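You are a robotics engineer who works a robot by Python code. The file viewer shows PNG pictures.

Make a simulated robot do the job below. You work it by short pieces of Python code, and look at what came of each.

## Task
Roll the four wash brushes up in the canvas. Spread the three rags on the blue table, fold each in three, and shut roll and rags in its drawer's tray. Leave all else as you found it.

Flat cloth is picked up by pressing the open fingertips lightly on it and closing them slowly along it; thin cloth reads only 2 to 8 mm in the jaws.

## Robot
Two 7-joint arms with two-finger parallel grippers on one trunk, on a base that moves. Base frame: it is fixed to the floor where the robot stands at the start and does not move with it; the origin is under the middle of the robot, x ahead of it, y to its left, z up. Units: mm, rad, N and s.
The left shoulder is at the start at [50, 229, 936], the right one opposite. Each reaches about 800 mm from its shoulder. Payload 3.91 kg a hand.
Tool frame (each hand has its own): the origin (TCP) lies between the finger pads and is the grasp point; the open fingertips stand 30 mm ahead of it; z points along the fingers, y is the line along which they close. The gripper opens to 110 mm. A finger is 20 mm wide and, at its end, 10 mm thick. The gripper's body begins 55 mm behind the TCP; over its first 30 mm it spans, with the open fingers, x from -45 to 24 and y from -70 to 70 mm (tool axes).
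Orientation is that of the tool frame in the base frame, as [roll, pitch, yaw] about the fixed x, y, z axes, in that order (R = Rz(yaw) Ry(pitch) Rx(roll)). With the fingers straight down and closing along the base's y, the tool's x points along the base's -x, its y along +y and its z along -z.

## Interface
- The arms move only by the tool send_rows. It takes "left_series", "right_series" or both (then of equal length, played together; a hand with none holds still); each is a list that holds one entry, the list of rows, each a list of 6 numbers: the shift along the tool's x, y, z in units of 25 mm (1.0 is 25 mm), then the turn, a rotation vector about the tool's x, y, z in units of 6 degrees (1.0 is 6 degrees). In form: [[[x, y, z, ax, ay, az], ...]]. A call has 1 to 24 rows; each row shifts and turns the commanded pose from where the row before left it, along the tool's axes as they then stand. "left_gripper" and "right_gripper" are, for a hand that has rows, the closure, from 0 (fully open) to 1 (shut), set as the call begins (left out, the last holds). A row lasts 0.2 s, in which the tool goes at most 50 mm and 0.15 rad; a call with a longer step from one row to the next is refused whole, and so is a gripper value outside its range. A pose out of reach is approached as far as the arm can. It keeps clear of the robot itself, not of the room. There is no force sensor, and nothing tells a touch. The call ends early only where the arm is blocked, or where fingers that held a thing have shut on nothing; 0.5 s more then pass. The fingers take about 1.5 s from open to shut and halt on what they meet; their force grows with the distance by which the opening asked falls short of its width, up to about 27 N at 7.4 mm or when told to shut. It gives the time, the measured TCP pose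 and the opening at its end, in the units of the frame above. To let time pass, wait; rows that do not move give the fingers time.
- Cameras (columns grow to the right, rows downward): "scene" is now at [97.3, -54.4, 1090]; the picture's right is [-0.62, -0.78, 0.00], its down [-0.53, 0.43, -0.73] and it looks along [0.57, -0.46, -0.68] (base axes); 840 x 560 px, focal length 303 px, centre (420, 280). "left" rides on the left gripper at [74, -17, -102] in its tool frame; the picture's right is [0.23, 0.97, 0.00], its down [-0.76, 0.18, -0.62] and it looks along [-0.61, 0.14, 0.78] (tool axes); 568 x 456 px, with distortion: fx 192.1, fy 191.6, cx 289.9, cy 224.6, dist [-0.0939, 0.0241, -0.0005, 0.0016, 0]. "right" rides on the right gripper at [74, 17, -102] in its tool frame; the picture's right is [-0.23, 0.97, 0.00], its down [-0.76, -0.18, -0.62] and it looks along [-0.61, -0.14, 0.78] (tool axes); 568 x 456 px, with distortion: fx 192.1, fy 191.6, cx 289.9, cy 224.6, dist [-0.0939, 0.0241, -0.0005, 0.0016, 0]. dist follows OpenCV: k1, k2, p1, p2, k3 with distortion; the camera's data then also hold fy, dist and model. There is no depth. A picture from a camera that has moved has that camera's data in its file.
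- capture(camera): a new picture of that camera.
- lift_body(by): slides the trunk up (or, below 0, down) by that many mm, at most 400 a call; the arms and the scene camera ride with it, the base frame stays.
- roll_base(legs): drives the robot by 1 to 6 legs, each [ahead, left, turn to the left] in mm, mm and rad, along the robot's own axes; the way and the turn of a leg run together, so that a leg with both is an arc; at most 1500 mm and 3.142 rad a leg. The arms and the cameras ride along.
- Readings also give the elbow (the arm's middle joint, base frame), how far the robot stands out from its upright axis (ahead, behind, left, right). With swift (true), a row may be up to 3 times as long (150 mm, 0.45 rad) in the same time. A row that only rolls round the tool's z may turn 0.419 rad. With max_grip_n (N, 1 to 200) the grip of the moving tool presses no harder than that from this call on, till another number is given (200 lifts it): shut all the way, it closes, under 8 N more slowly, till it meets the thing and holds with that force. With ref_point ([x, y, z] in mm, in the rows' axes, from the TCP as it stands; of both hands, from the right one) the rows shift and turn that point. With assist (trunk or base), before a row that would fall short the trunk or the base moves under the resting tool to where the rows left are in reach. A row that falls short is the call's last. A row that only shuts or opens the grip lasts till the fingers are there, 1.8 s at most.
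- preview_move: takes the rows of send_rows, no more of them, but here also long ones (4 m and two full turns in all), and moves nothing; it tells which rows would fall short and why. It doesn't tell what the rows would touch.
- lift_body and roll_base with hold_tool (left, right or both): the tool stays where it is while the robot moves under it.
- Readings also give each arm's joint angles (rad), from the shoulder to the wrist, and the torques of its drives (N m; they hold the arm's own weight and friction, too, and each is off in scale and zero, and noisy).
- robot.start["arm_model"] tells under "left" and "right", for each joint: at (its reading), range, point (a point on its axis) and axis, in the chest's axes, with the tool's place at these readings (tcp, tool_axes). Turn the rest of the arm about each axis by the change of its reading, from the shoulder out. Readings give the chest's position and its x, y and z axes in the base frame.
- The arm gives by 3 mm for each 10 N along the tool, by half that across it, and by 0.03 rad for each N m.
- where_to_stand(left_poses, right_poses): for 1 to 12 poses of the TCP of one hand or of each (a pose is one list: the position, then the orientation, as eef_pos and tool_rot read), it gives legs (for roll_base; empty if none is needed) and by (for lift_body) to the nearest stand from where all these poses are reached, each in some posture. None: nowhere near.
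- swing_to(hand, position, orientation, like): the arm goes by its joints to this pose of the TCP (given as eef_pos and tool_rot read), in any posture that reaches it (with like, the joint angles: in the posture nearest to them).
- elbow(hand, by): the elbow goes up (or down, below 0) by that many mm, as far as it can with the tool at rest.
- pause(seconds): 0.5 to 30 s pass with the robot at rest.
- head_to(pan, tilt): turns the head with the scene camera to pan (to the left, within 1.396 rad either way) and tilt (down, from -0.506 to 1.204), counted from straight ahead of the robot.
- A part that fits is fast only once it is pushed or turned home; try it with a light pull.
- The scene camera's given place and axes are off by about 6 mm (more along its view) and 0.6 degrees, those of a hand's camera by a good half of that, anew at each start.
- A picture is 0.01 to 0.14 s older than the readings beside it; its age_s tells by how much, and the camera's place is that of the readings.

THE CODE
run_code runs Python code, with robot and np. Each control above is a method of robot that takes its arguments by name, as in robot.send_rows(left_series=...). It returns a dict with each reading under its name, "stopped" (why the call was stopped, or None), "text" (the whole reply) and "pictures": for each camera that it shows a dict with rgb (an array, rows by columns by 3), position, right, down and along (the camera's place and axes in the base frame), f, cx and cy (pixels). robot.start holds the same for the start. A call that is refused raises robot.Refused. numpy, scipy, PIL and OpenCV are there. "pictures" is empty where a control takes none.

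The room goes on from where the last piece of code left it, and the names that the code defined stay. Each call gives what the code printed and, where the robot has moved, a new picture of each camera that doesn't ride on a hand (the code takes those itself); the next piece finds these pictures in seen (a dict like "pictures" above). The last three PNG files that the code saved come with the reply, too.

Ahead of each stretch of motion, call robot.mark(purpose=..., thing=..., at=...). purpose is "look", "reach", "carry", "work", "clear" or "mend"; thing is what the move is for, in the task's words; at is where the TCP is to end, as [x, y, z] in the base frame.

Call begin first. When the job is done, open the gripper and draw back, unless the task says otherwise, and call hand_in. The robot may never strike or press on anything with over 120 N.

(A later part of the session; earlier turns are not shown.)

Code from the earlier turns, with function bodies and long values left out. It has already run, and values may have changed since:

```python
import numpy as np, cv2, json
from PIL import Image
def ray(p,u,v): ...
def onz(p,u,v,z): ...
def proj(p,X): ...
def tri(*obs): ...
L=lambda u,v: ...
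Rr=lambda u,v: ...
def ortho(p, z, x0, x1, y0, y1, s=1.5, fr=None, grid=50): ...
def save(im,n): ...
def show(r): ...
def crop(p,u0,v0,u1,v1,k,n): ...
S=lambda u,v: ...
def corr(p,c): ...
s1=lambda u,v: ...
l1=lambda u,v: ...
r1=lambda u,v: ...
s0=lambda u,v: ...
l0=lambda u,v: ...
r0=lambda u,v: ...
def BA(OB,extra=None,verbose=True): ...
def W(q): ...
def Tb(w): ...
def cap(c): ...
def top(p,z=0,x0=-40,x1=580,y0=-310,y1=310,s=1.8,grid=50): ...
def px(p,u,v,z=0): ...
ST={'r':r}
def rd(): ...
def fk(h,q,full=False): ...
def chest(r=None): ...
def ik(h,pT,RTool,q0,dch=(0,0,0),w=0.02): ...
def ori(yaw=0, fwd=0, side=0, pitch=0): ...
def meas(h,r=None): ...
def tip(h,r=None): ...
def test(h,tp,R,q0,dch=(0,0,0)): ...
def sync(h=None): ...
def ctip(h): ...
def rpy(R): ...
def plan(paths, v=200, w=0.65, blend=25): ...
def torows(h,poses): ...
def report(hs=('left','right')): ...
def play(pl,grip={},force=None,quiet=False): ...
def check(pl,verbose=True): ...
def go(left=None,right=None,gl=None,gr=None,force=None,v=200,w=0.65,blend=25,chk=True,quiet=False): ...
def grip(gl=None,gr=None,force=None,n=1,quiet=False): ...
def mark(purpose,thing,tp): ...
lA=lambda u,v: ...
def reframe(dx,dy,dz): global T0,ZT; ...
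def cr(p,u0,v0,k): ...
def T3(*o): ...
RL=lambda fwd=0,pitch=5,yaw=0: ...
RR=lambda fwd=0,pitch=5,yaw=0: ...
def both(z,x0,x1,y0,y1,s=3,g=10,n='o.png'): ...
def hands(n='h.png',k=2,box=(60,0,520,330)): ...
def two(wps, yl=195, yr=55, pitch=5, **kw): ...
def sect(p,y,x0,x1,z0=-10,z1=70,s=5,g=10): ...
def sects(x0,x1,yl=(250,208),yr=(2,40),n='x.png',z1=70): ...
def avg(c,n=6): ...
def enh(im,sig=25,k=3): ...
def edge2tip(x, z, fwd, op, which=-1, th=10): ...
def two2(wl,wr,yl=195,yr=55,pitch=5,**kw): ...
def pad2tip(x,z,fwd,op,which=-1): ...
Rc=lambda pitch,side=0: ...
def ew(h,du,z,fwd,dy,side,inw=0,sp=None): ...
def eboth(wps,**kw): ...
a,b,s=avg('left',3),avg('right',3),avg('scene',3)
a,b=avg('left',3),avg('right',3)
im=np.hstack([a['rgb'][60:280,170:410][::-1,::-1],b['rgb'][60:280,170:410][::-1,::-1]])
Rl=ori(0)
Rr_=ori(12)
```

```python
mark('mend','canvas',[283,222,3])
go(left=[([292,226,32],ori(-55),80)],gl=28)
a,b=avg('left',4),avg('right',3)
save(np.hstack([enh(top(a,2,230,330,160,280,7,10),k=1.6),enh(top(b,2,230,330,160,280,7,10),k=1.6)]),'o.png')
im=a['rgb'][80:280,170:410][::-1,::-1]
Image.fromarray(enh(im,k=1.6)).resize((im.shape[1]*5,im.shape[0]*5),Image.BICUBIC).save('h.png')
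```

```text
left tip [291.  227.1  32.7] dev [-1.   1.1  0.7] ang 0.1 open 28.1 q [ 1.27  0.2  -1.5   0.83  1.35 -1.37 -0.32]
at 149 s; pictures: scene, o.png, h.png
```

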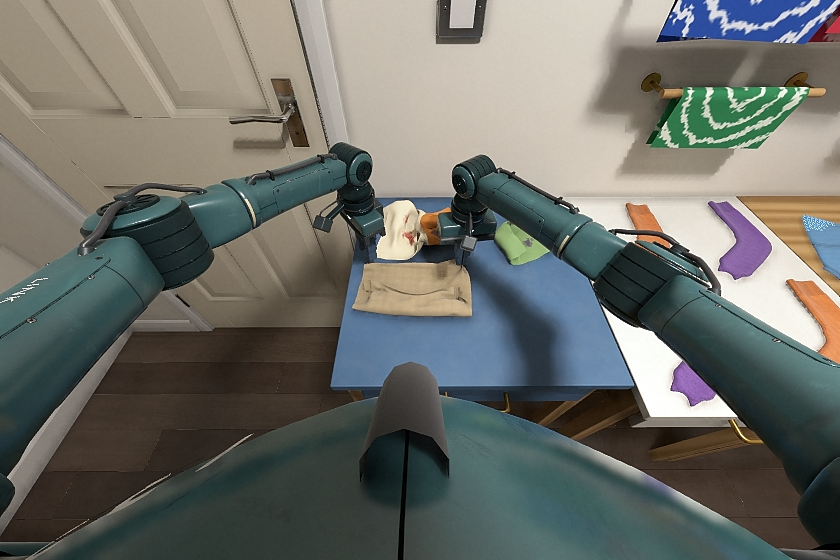

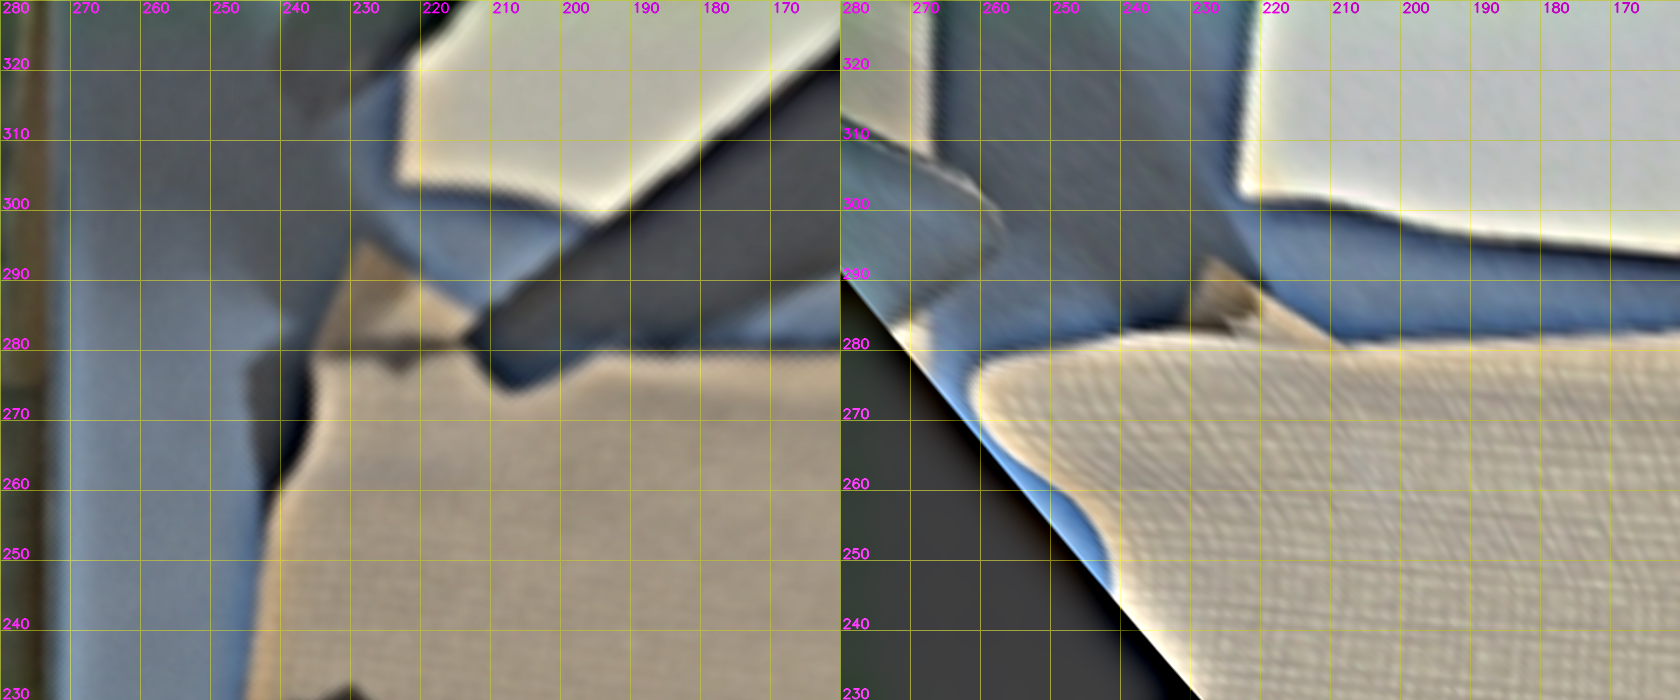

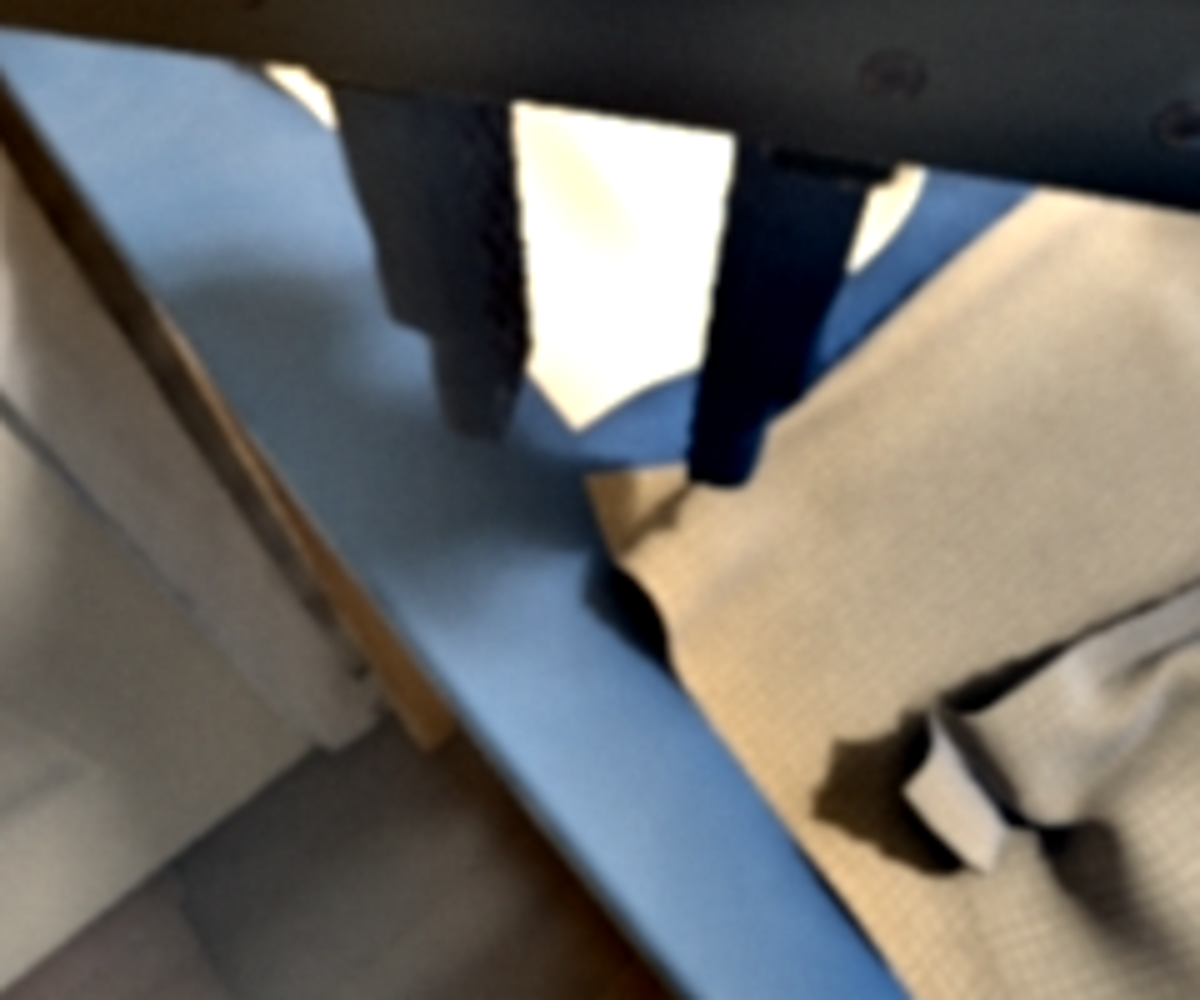

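```python
Rl=ori(-35)
go(left=[([286,219,16],Rl,60),([282,217.5,5],Rl,30),([282,217.5,-2.4],Rl,25)],gl=25,blend=3)
hands('h0.png',k=3,box=(140,60,440,300))
grip(gl=0,force=20)
go(left=[([279,219,20],ori(-20),40)])
hands('h.png',k=2)
```

```text
left tip [281.1 218.1   0.2] dev [-0.9  0.6  2.6] ang 0.2 open 24.8 q [ 1.22  0.18 -1.52  0.8   1.33 -1.32  0.04]
  left tip [280.6 216.    0.5] dev [-1.4 -1.5  2.9] ang 0.3 open 1.5 q [ 1.22  0.17 -1.52  0.8   1.33 -1.32  0.04]
  left tip [278.3 219.6  20.5] dev [-0.7  0.6  0.5] ang 0.3 open 1.9 q [ 1.23  0.22 -1.49  0.9   1.31 -1.36  0.34]
at 153 s; pictures: scene, h0.png, h.png
```

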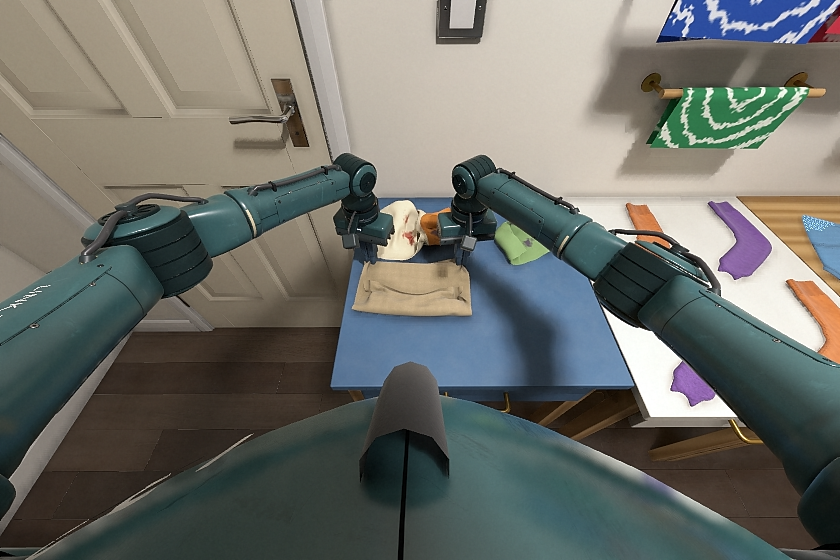

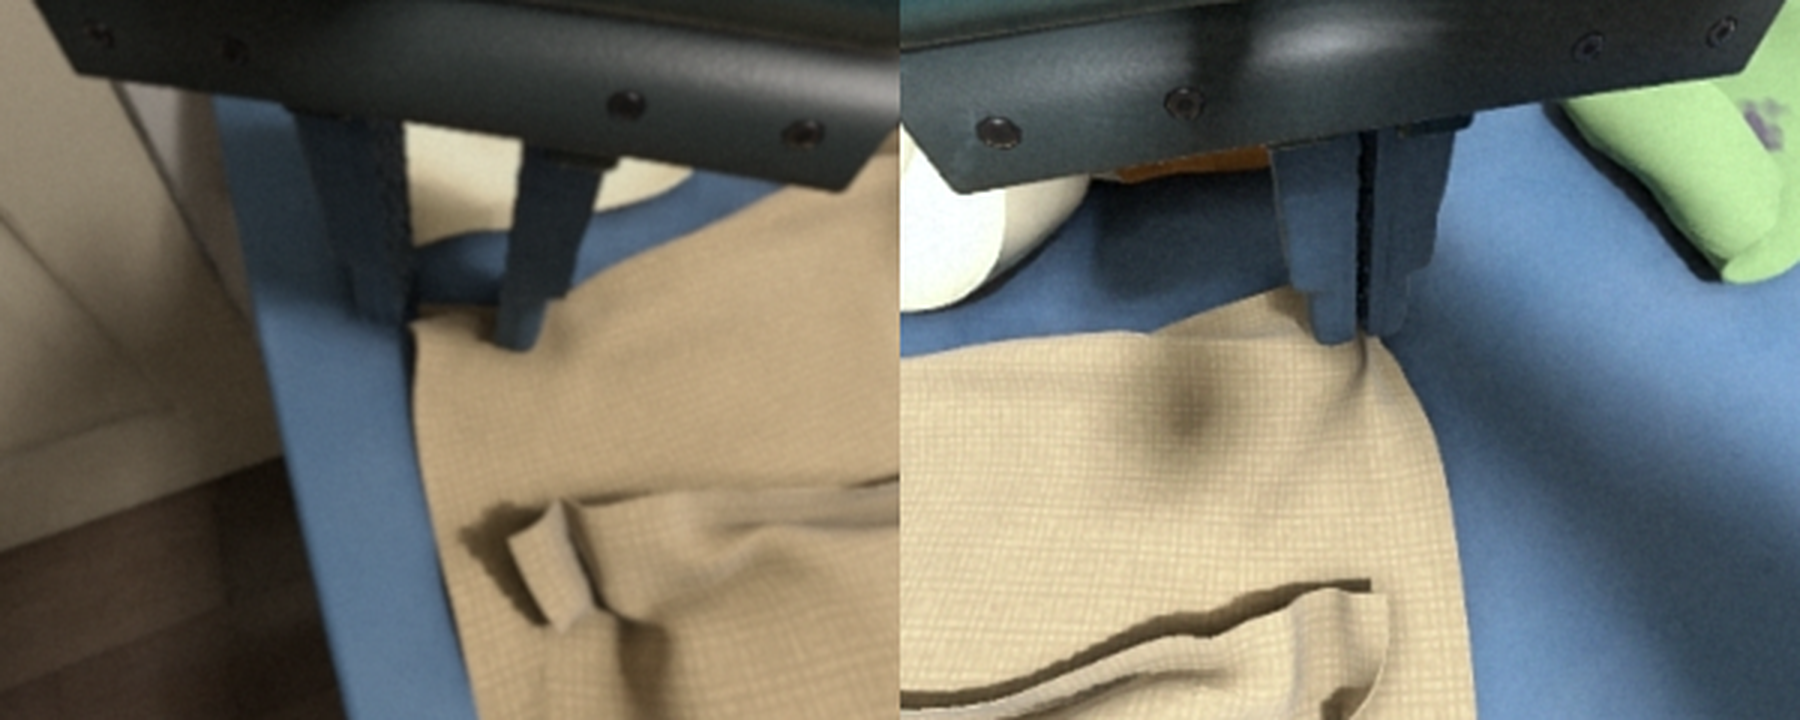

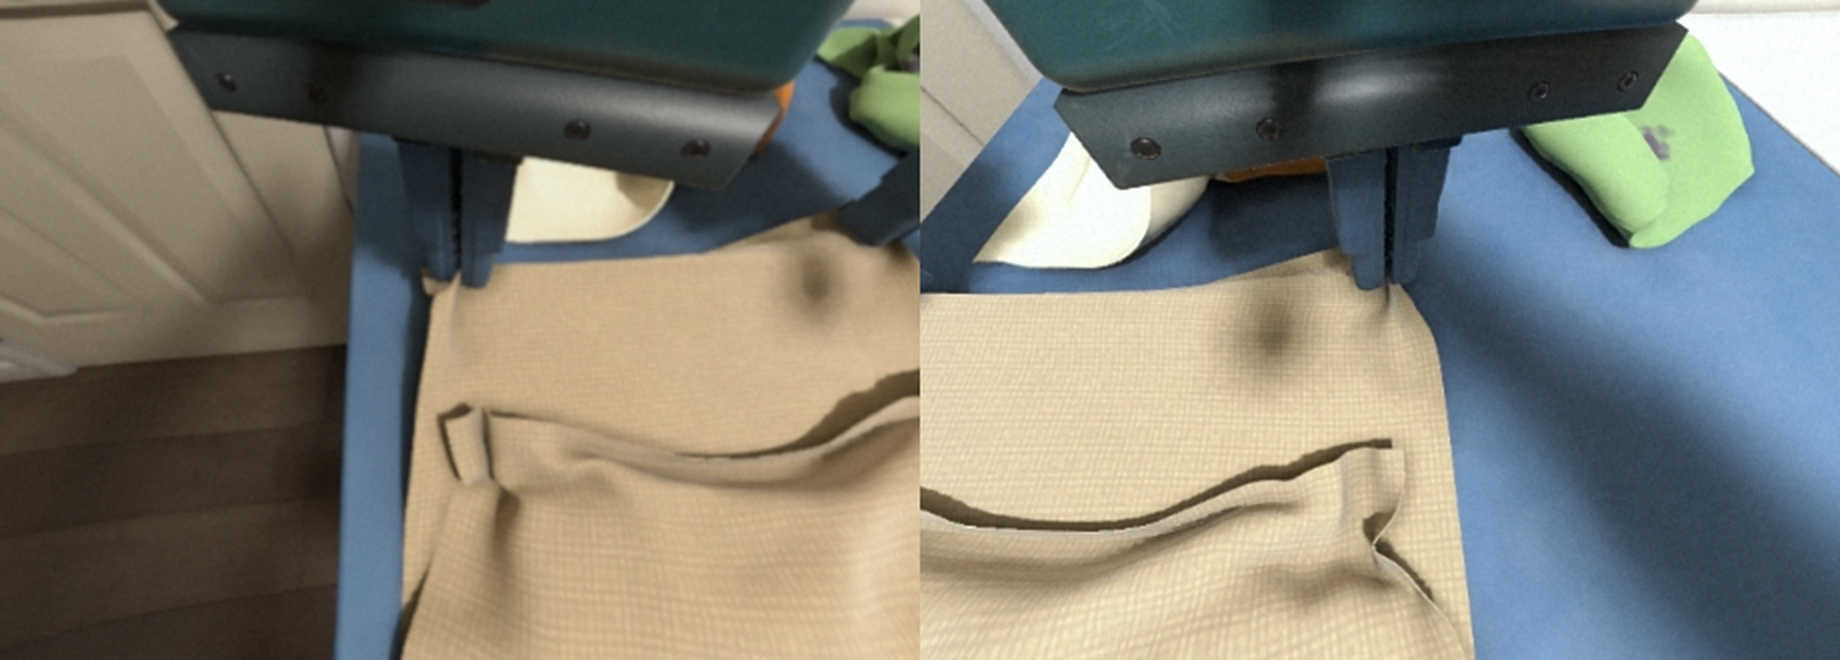

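```python
mark('work','canvas',[118,30,20])
Lw=[([258,222,50],ori(-14,fwd=6)),([220,225,78],ori(-8,fwd=16)),([182,227,82],ori(-4,fwd=26)),([150,229,56],ori(0,fwd=34)),([132,230,30],ori(0,fwd=38))]
Rw=[([252,24,52],ori(4,fwd=6)),([212,27,82],ori(-2,fwd=16)),([172,30,86],ori(-6,fwd=26)),([138,32,58],ori(-10,fwd=34)),([119,33,31],ori(-12,fwd=38))]
go(left=Lw,right=Rw,v=65,blend=15)
hands('h.png',k=2)
s=avg('scene',3);crop(s,330,240,500,380,8,'s.png')
```

```text
left tip [130.2 231.2  29.9] dev [-1.8  1.2 -0.1] ang 0.3 open 1.9 q [ 1.01  0.67 -1.72  2.1   0.26 -1.4   1.65]
  right tip [118.8  35.1  31.9] dev [-0.2  2.1  0.9] ang 0.3 open 1.9 q [ 0.62  0.54 -1.32  2.09  0.09 -1.55  1.57]
at 157 s; pictures: scene, h.png, s.png
```

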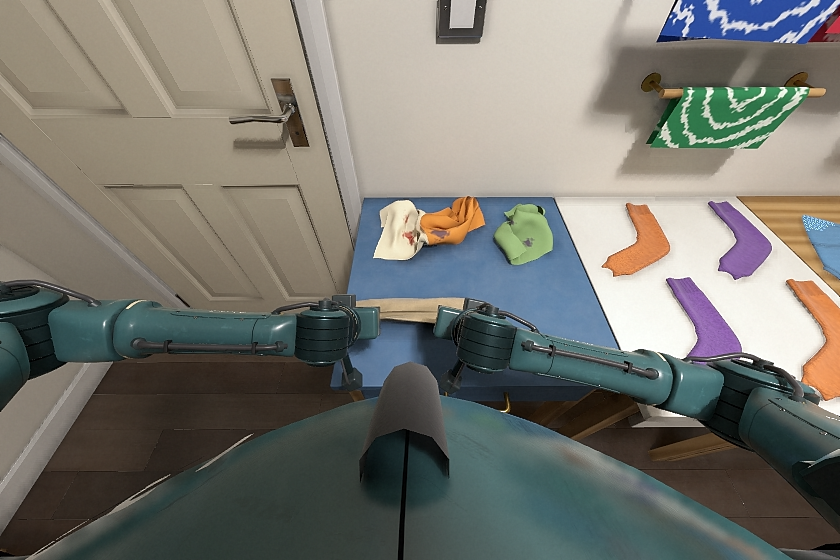

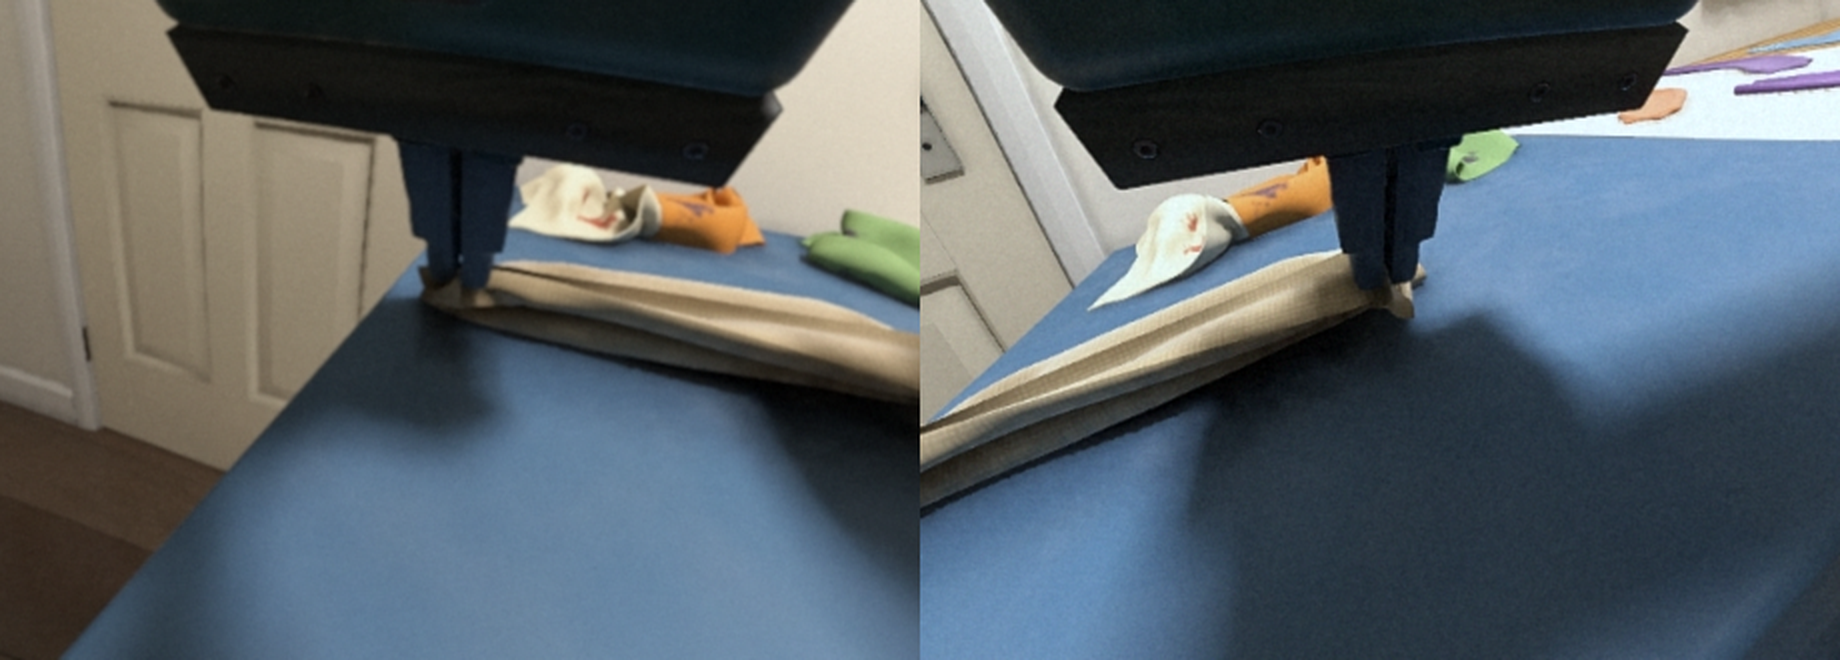

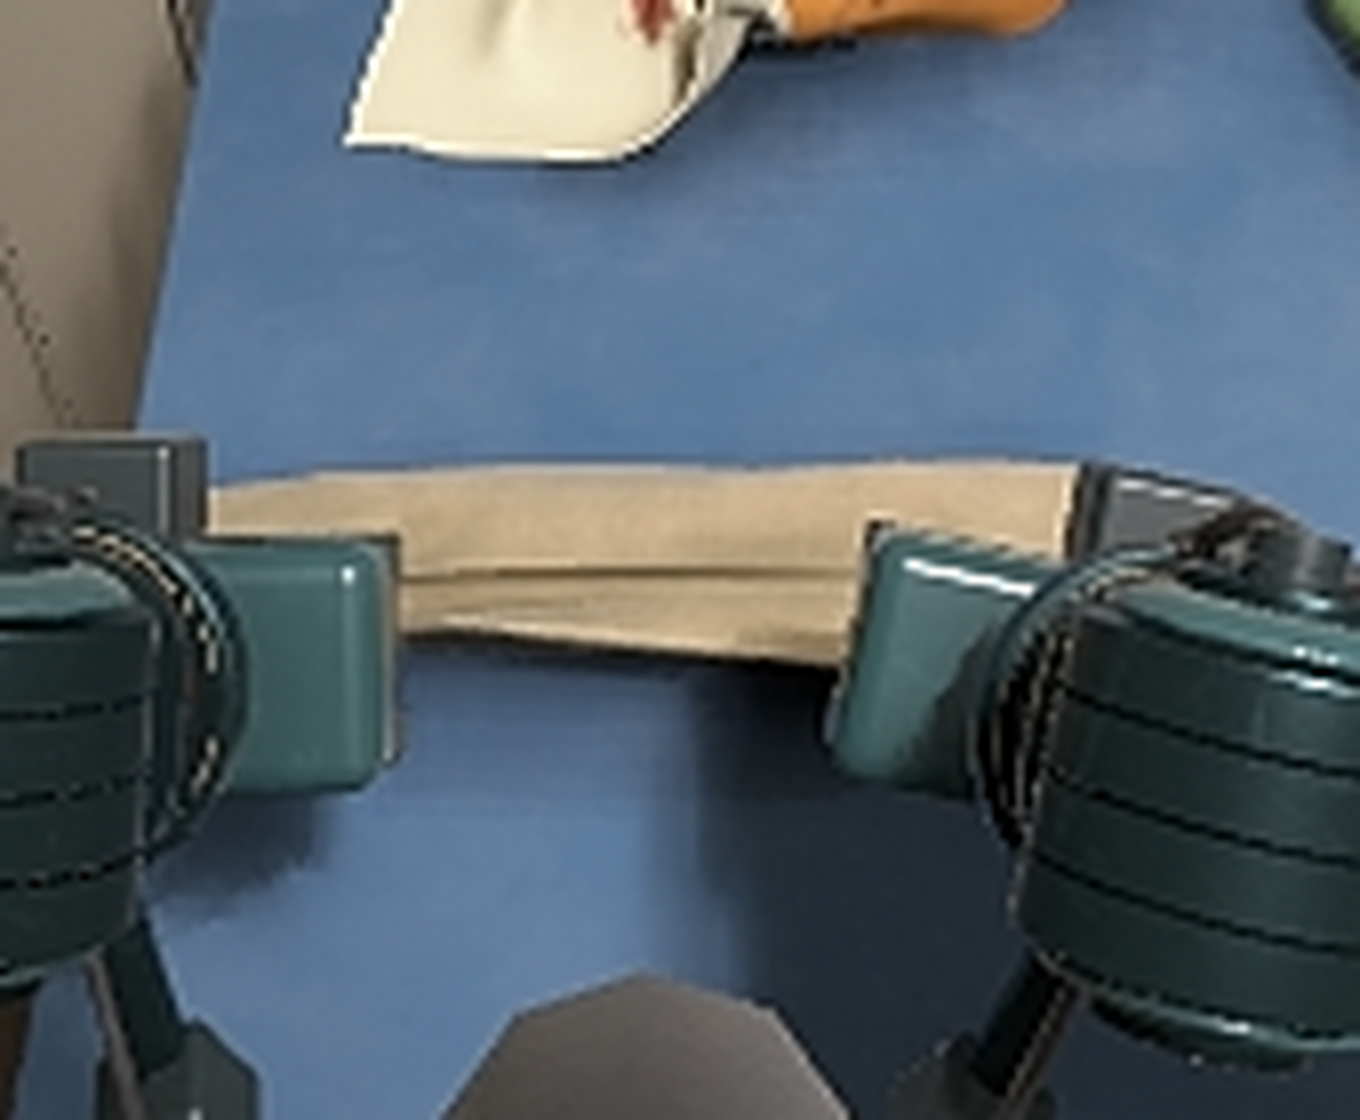

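```python
go(left=[([121,230,14],ori(6,fwd=38))],right=[([107,33,15],ori(-20,fwd=38))],v=30)
hands('h0.png',k=2)
mark('clear','canvas',[90,30,60])
grip(gl=22,gr=22,quiet=True)
go(left=[([100,232,26],ori(4,fwd=36),50),([120,228,65],ori(-45,fwd=14),120)],right=[([86,31,27],ori(-16,fwd=36),50),([110,32,65],ori(40,fwd=14),120)],gl=22,gr=22,blend=10)
hands('h.png',k=2)
a,b,s=avg('left',3),avg('right',3),avg('scene',3)
save(np.hstack([enh(top(p,10,70,230,-20,275,3.2,20),k=1.6) for p in (a,b)]),'o.png')
```

```text
left tip [120.2 230.6  14.4] dev [-0.8  0.6  0.4] ang 0.1 open 1.9 q [ 0.95  0.67 -1.71  2.09  0.2  -1.4   1.75]
  right tip [107.1  35.3  15.9] dev [0.1 2.3 0.9] ang 0.2 open 1.9 q [ 0.56  0.54 -1.32  2.08  0.02 -1.54  1.7 ]
  left tip [118.6 229.4  65.4] dev [-1.4  1.4  0.4] ang 0.4 open 21.8 q [ 1.34  0.65 -1.75  2.02  1.01 -1.34  0.69]
  right tip [109.7  33.9  66.2] dev [-0.3  1.9  1.2] ang 0.3 open 21.8 q [ 0.98  0.54 -1.35  2.    0.84 -1.63  0.65]
at 161 s; pictures: scene, h0.png, h.png, o.png
```

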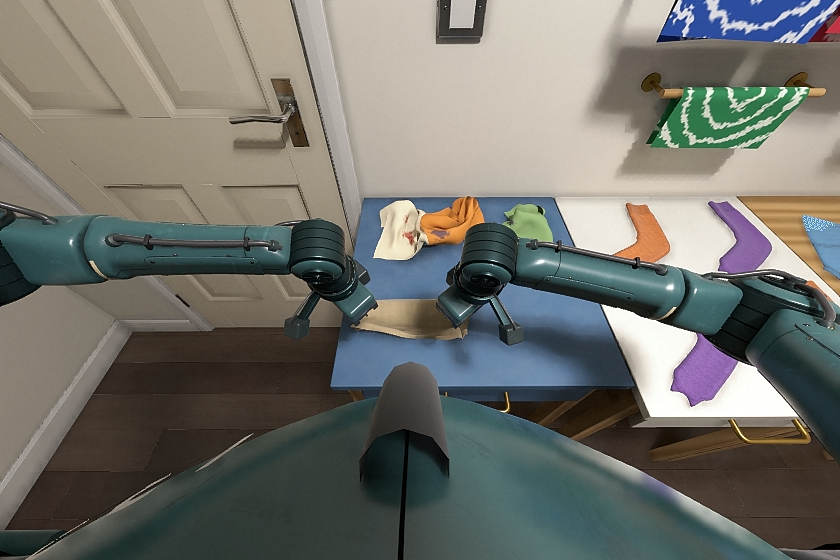

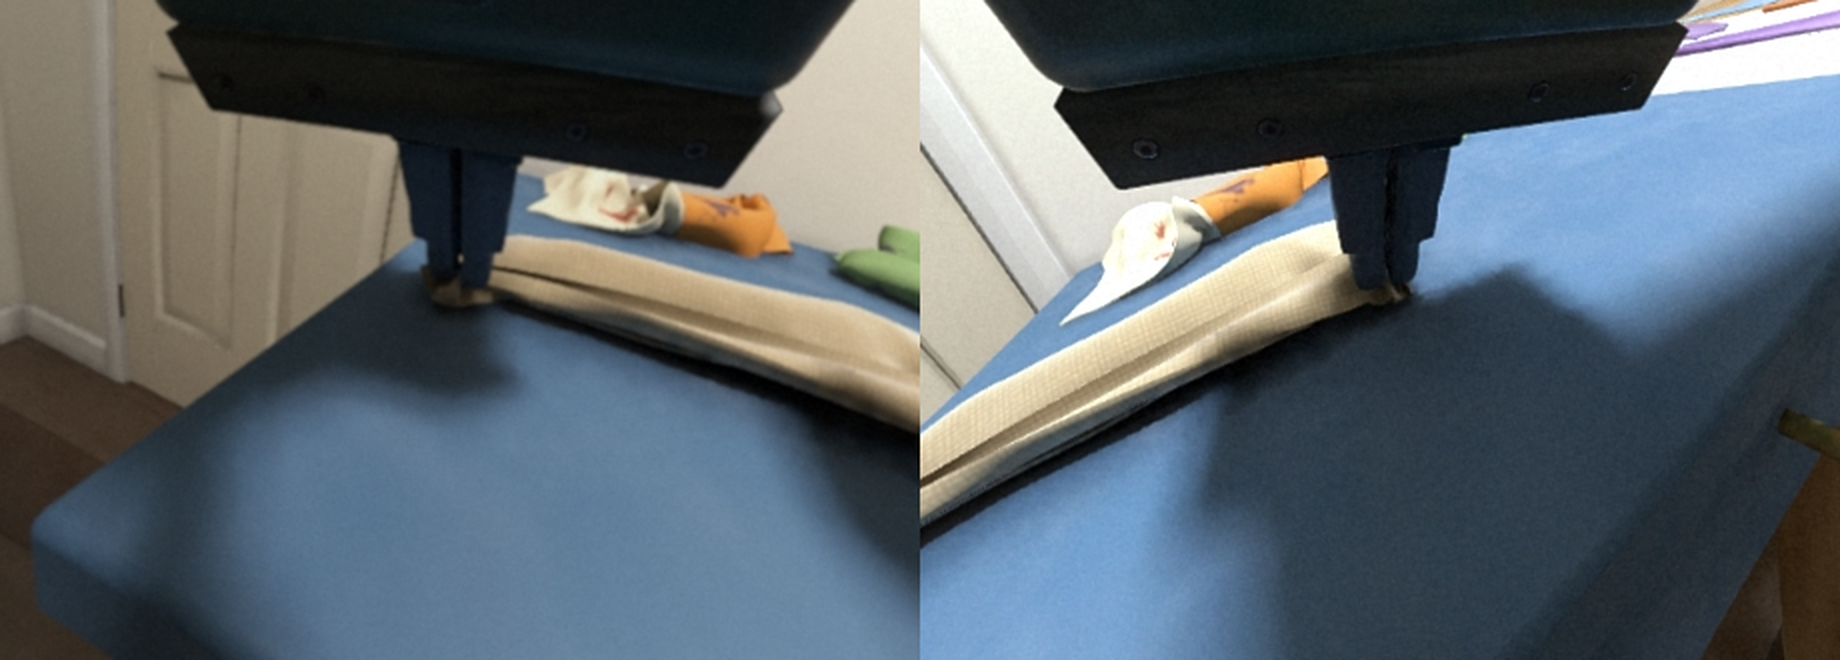

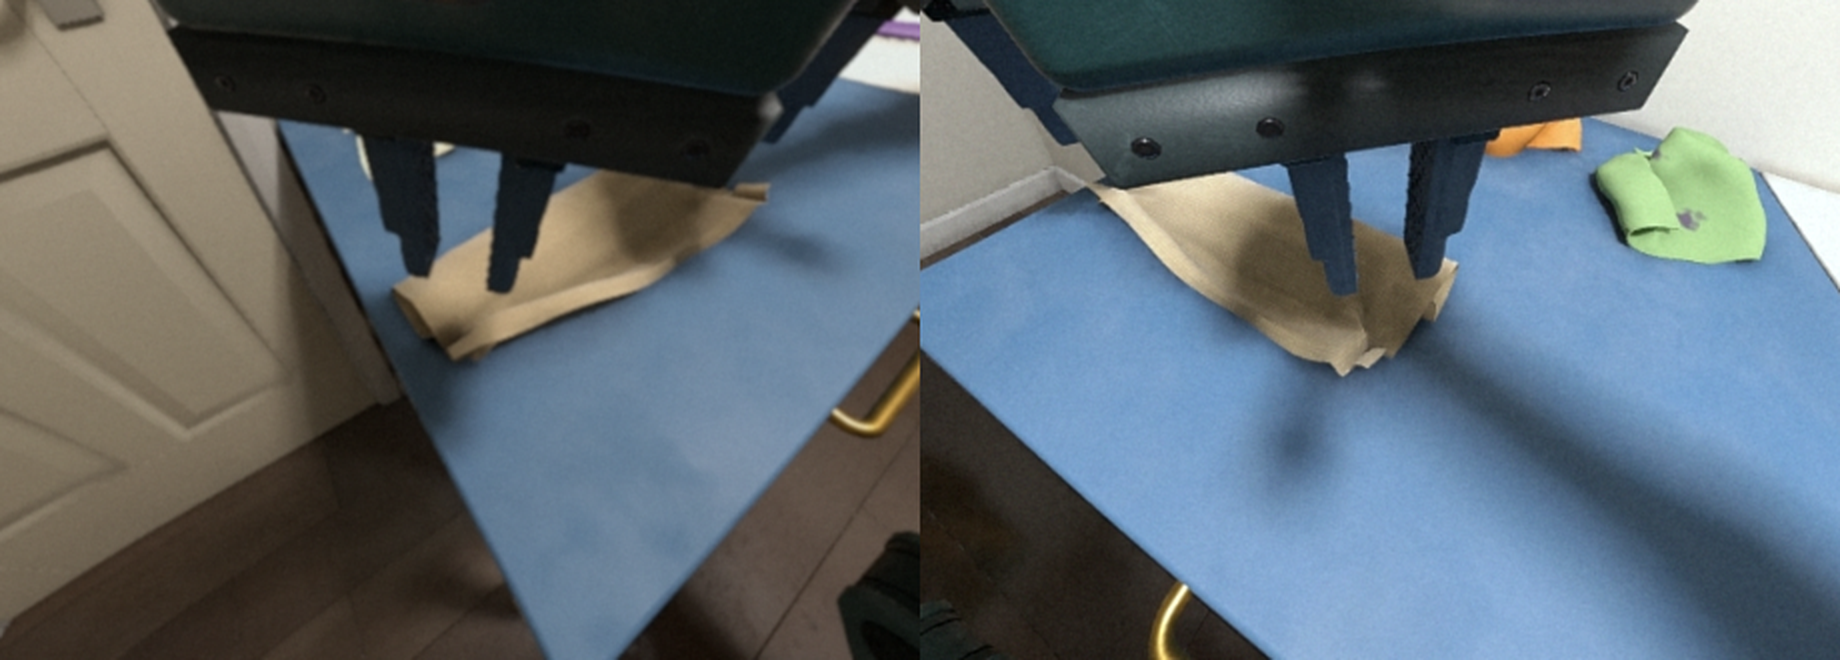

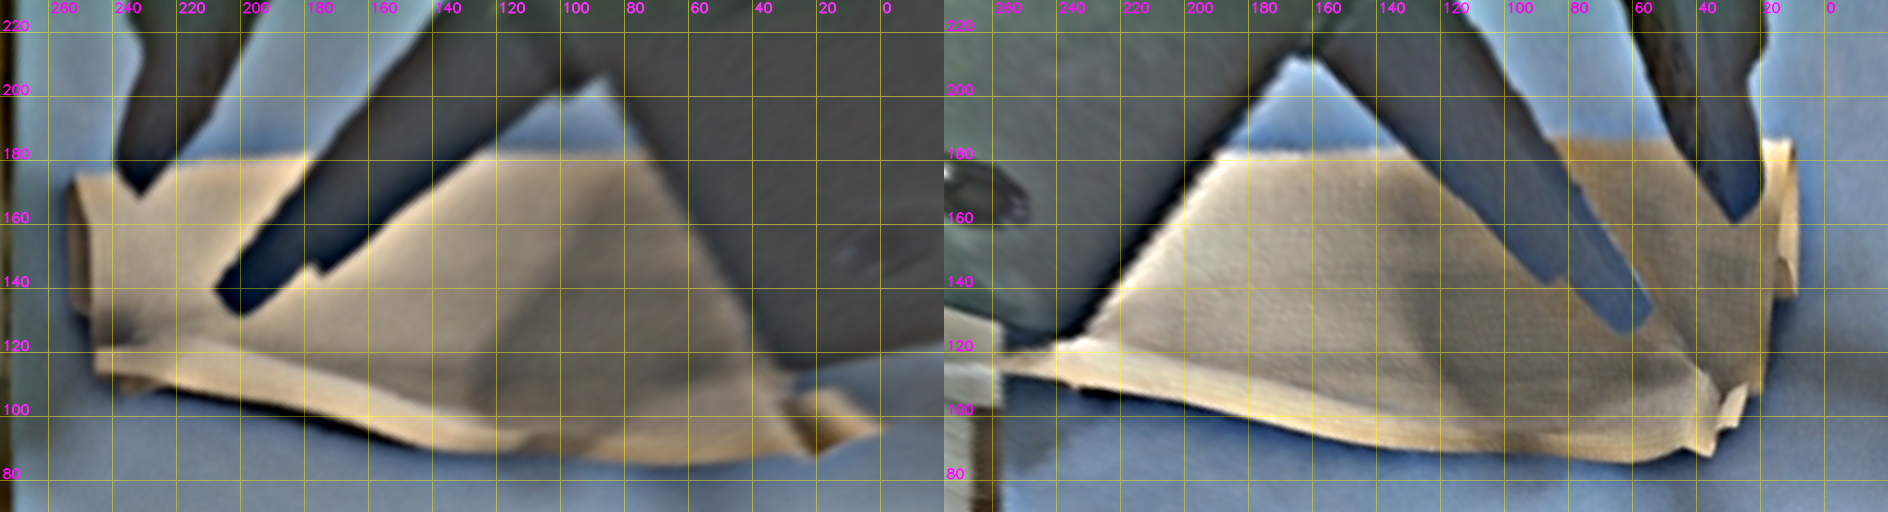

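```python
p=cap('scene'); save(p['rgb'],'scene.png')
hands('hands.png')
print(tip('left'),tip('right'))
```

```text
[118.58 229.37  65.41] [109.75  33.86  66.17]
at 161 s; pictures: scene.png, hands.png
```

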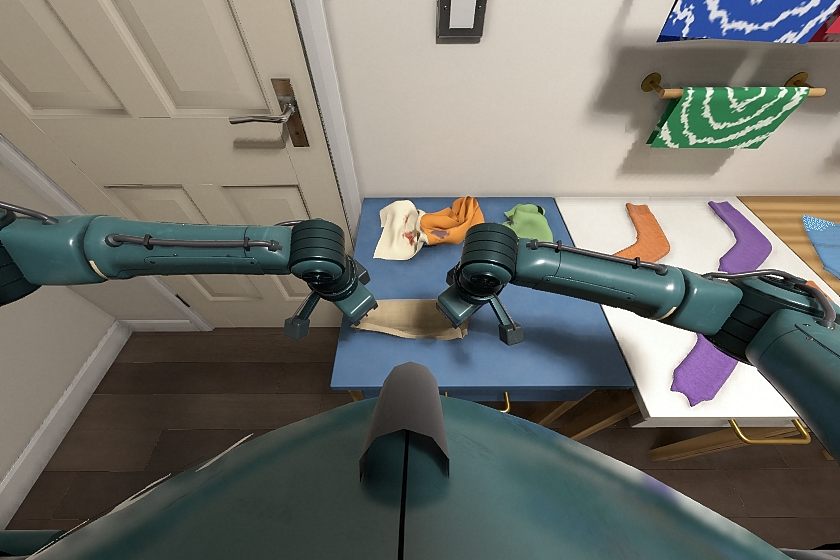

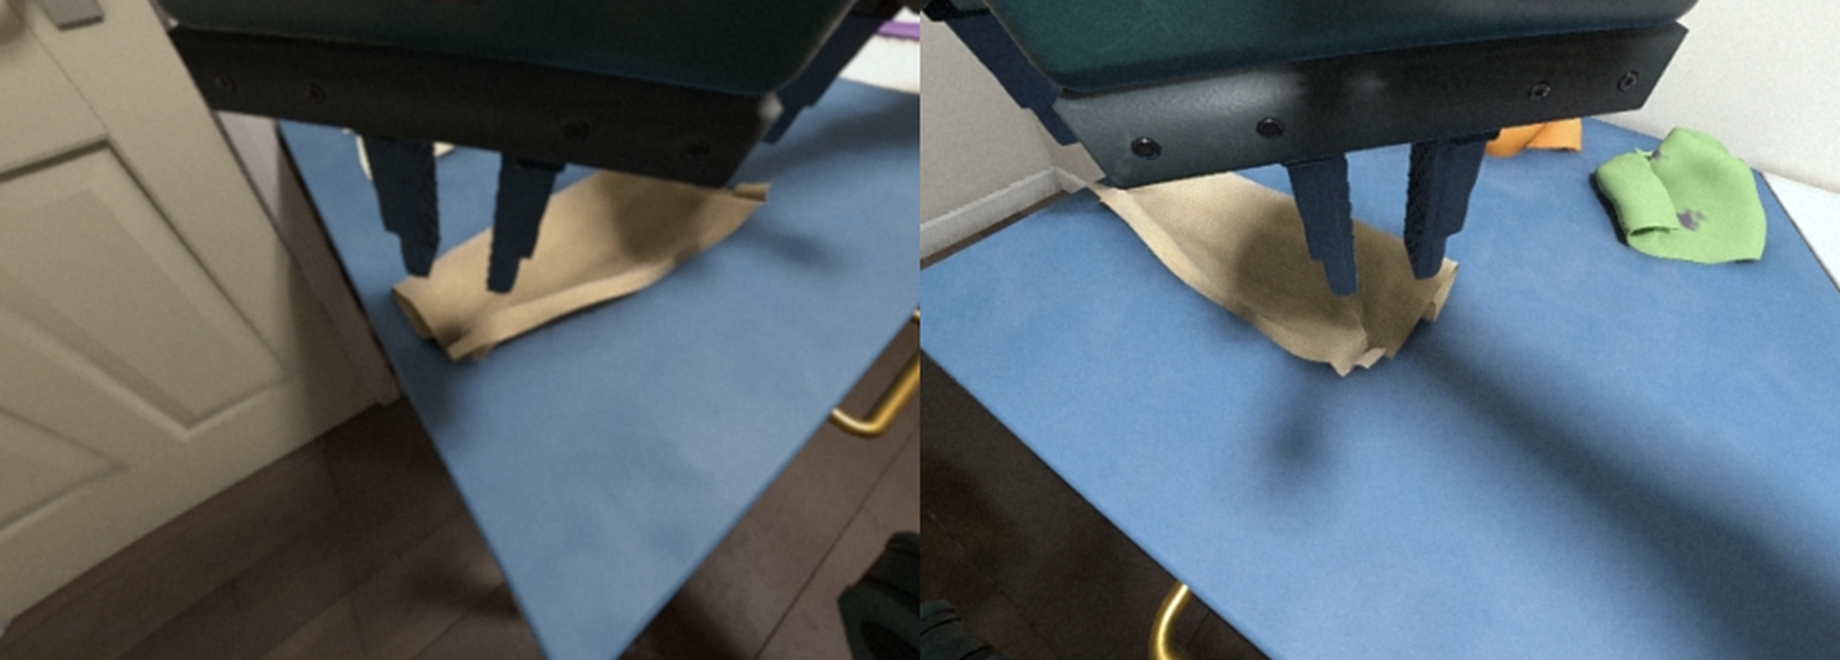

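```python
p=avg('scene',6)
save(top(p,10,60,220,-20,280,4,20),'t.png')
a,b=both(10,60,220,-20,280,3,20)
save(top(p,10,250,560,-280,280,2.6,50),'t2.png')
```

```text
at 161 s; pictures: t.png, o.png, t2.png
```

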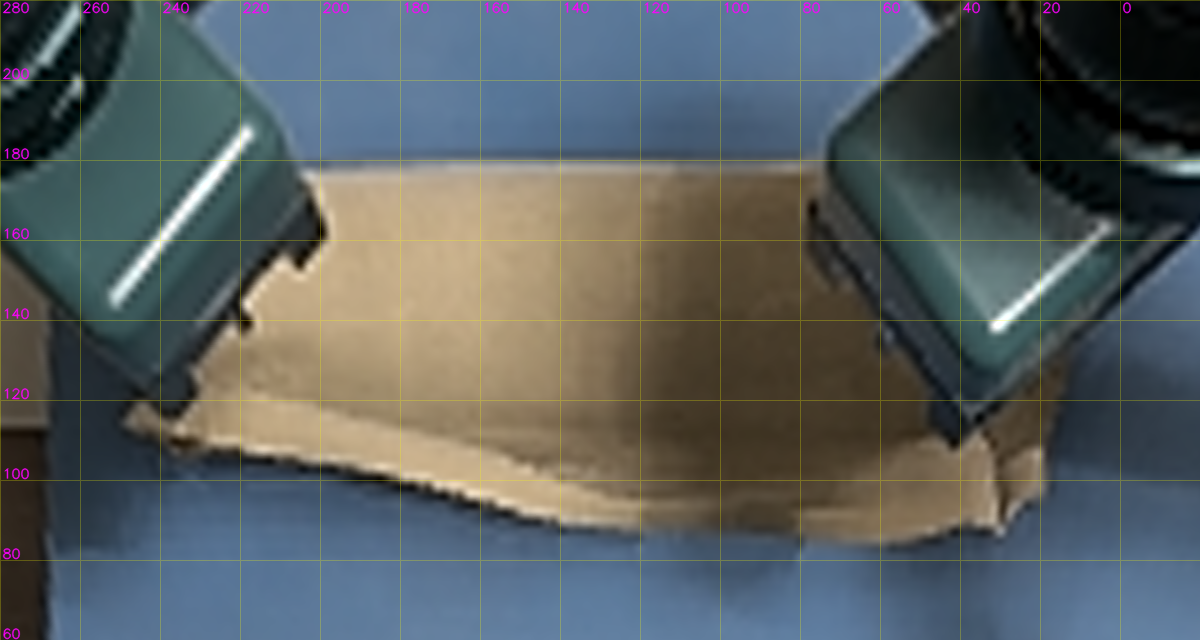

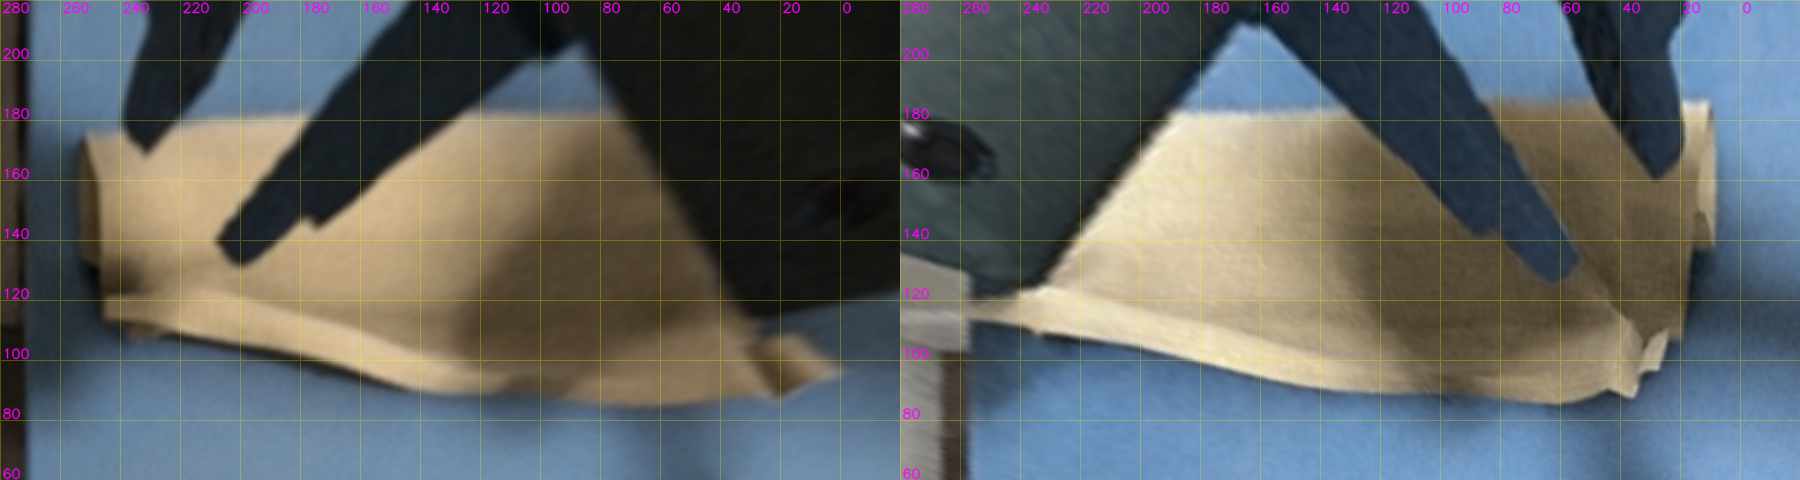

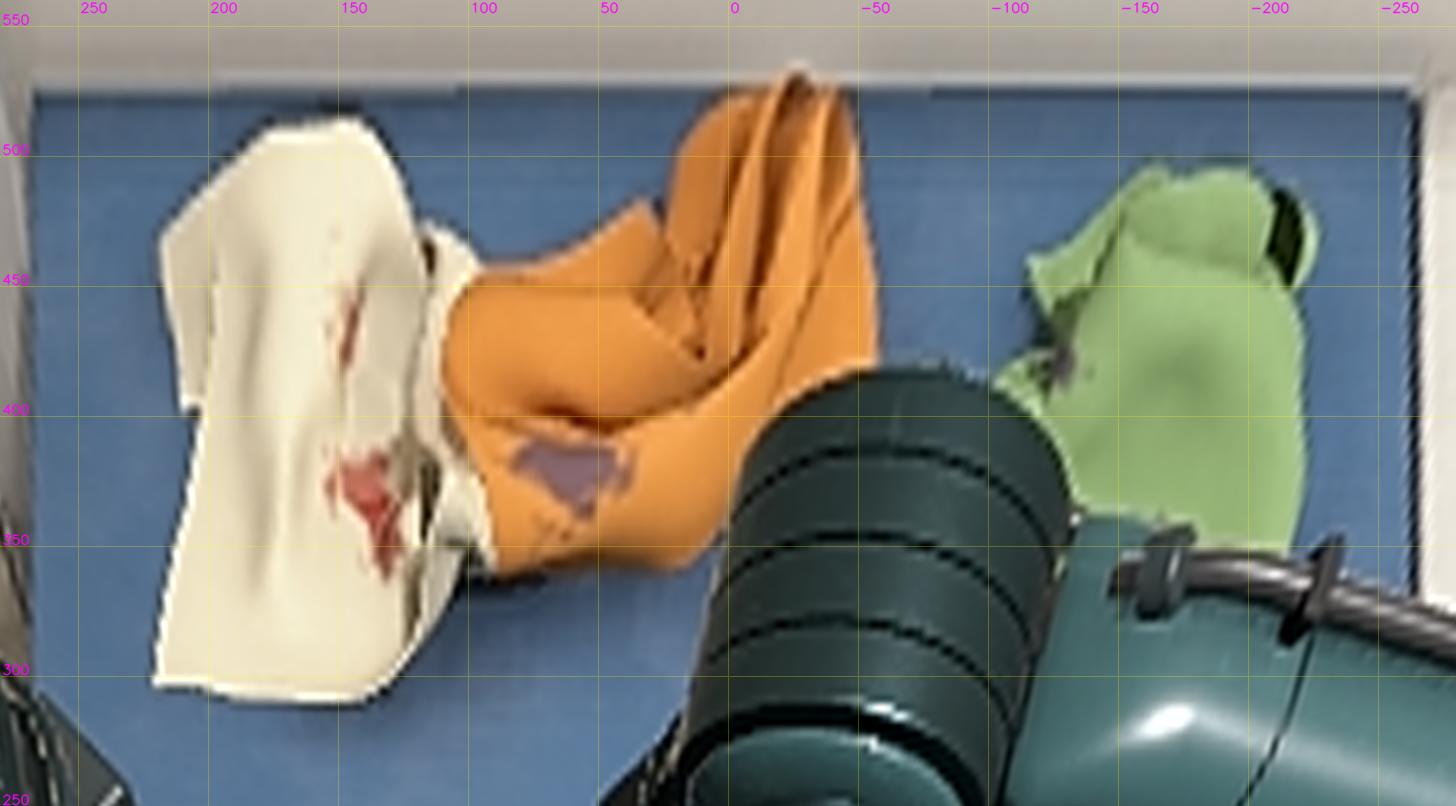

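```python
mark('reach','canvas roll',[159,190,4])
go(left=[([159,190,42],RL(0,8)),([159,190,3.5],RL(0,8),80)],right=[([160,60,44],RR(0,8)),([160,60,5.5],RR(0,8),80)],gl=62,gr=64,blend=12)
hands('h0.png')
print(ST['r']['text'])
```

```text
left tip [158.6 191.7   4.1] dev [-0.4  1.7  0.6] ang 0.2 open 61.8 q [ 1.28  0.48 -1.76  1.55  1.38 -1.12 -0.46]
  right tip [160.2  62.    6.2] dev [0.2 2.  0.7] ang 0.1 open 64.0 q [ 1.04  0.42 -1.42  1.52  1.17 -1.35 -0.5 ]
time_s: 163.8
left_eef_pos: [684.3, -202.9, 812.8]
left_tool_rot: [3.142, 0.138, 1.257]
left_gripper_width: 61.8
left_joint angles: [1.283, 0.478, -1.763, 1.546, 1.375, -1.124, -0.459]
left_joint torques: [12.8, 0.37, 6.21, 2.55, -0.08, 0.23, 0.09]
left_elbow: [639.0, 101.0, 1100.9]
right_eef_pos: [642.8, -334.5, 814.9]
right_tool_rot: [-3.14, 0.141, -1.888]
right_gripper_width: 64.0
right_joint angles: [1.045, 0.424, -1.419, 1.515, 1.166, -1.347, -0.503]
right_joint torques: [13.96, -0.78, 5.5, 2.6, -0.01, 0.2, -0.01]
right_elbow: [407.0, -552.1, 1042.1]
left joints allow a turn about the tool's z of: [2.443, -3.491]
right joints allow a turn about the tool's z of: [4.189, -2.443]
trunk travel left (down, up): [-405.0, 98.0]
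robot x, y, heading: [227.4, -134.8, -0.316]
stands out: [520.0, 300.0, 420.0, 400.0]
chest position: [223.5, -136.5, 1185.0]
chest axes: [[0.9508, -0.3099, 0.0001], [0.3099, 0.9508, 0.0], [-0.0001, 0.0, 1.0]]
head pan, tilt: [0.0, 0.901]
at 164 s; pictures: scene, h0.png
```

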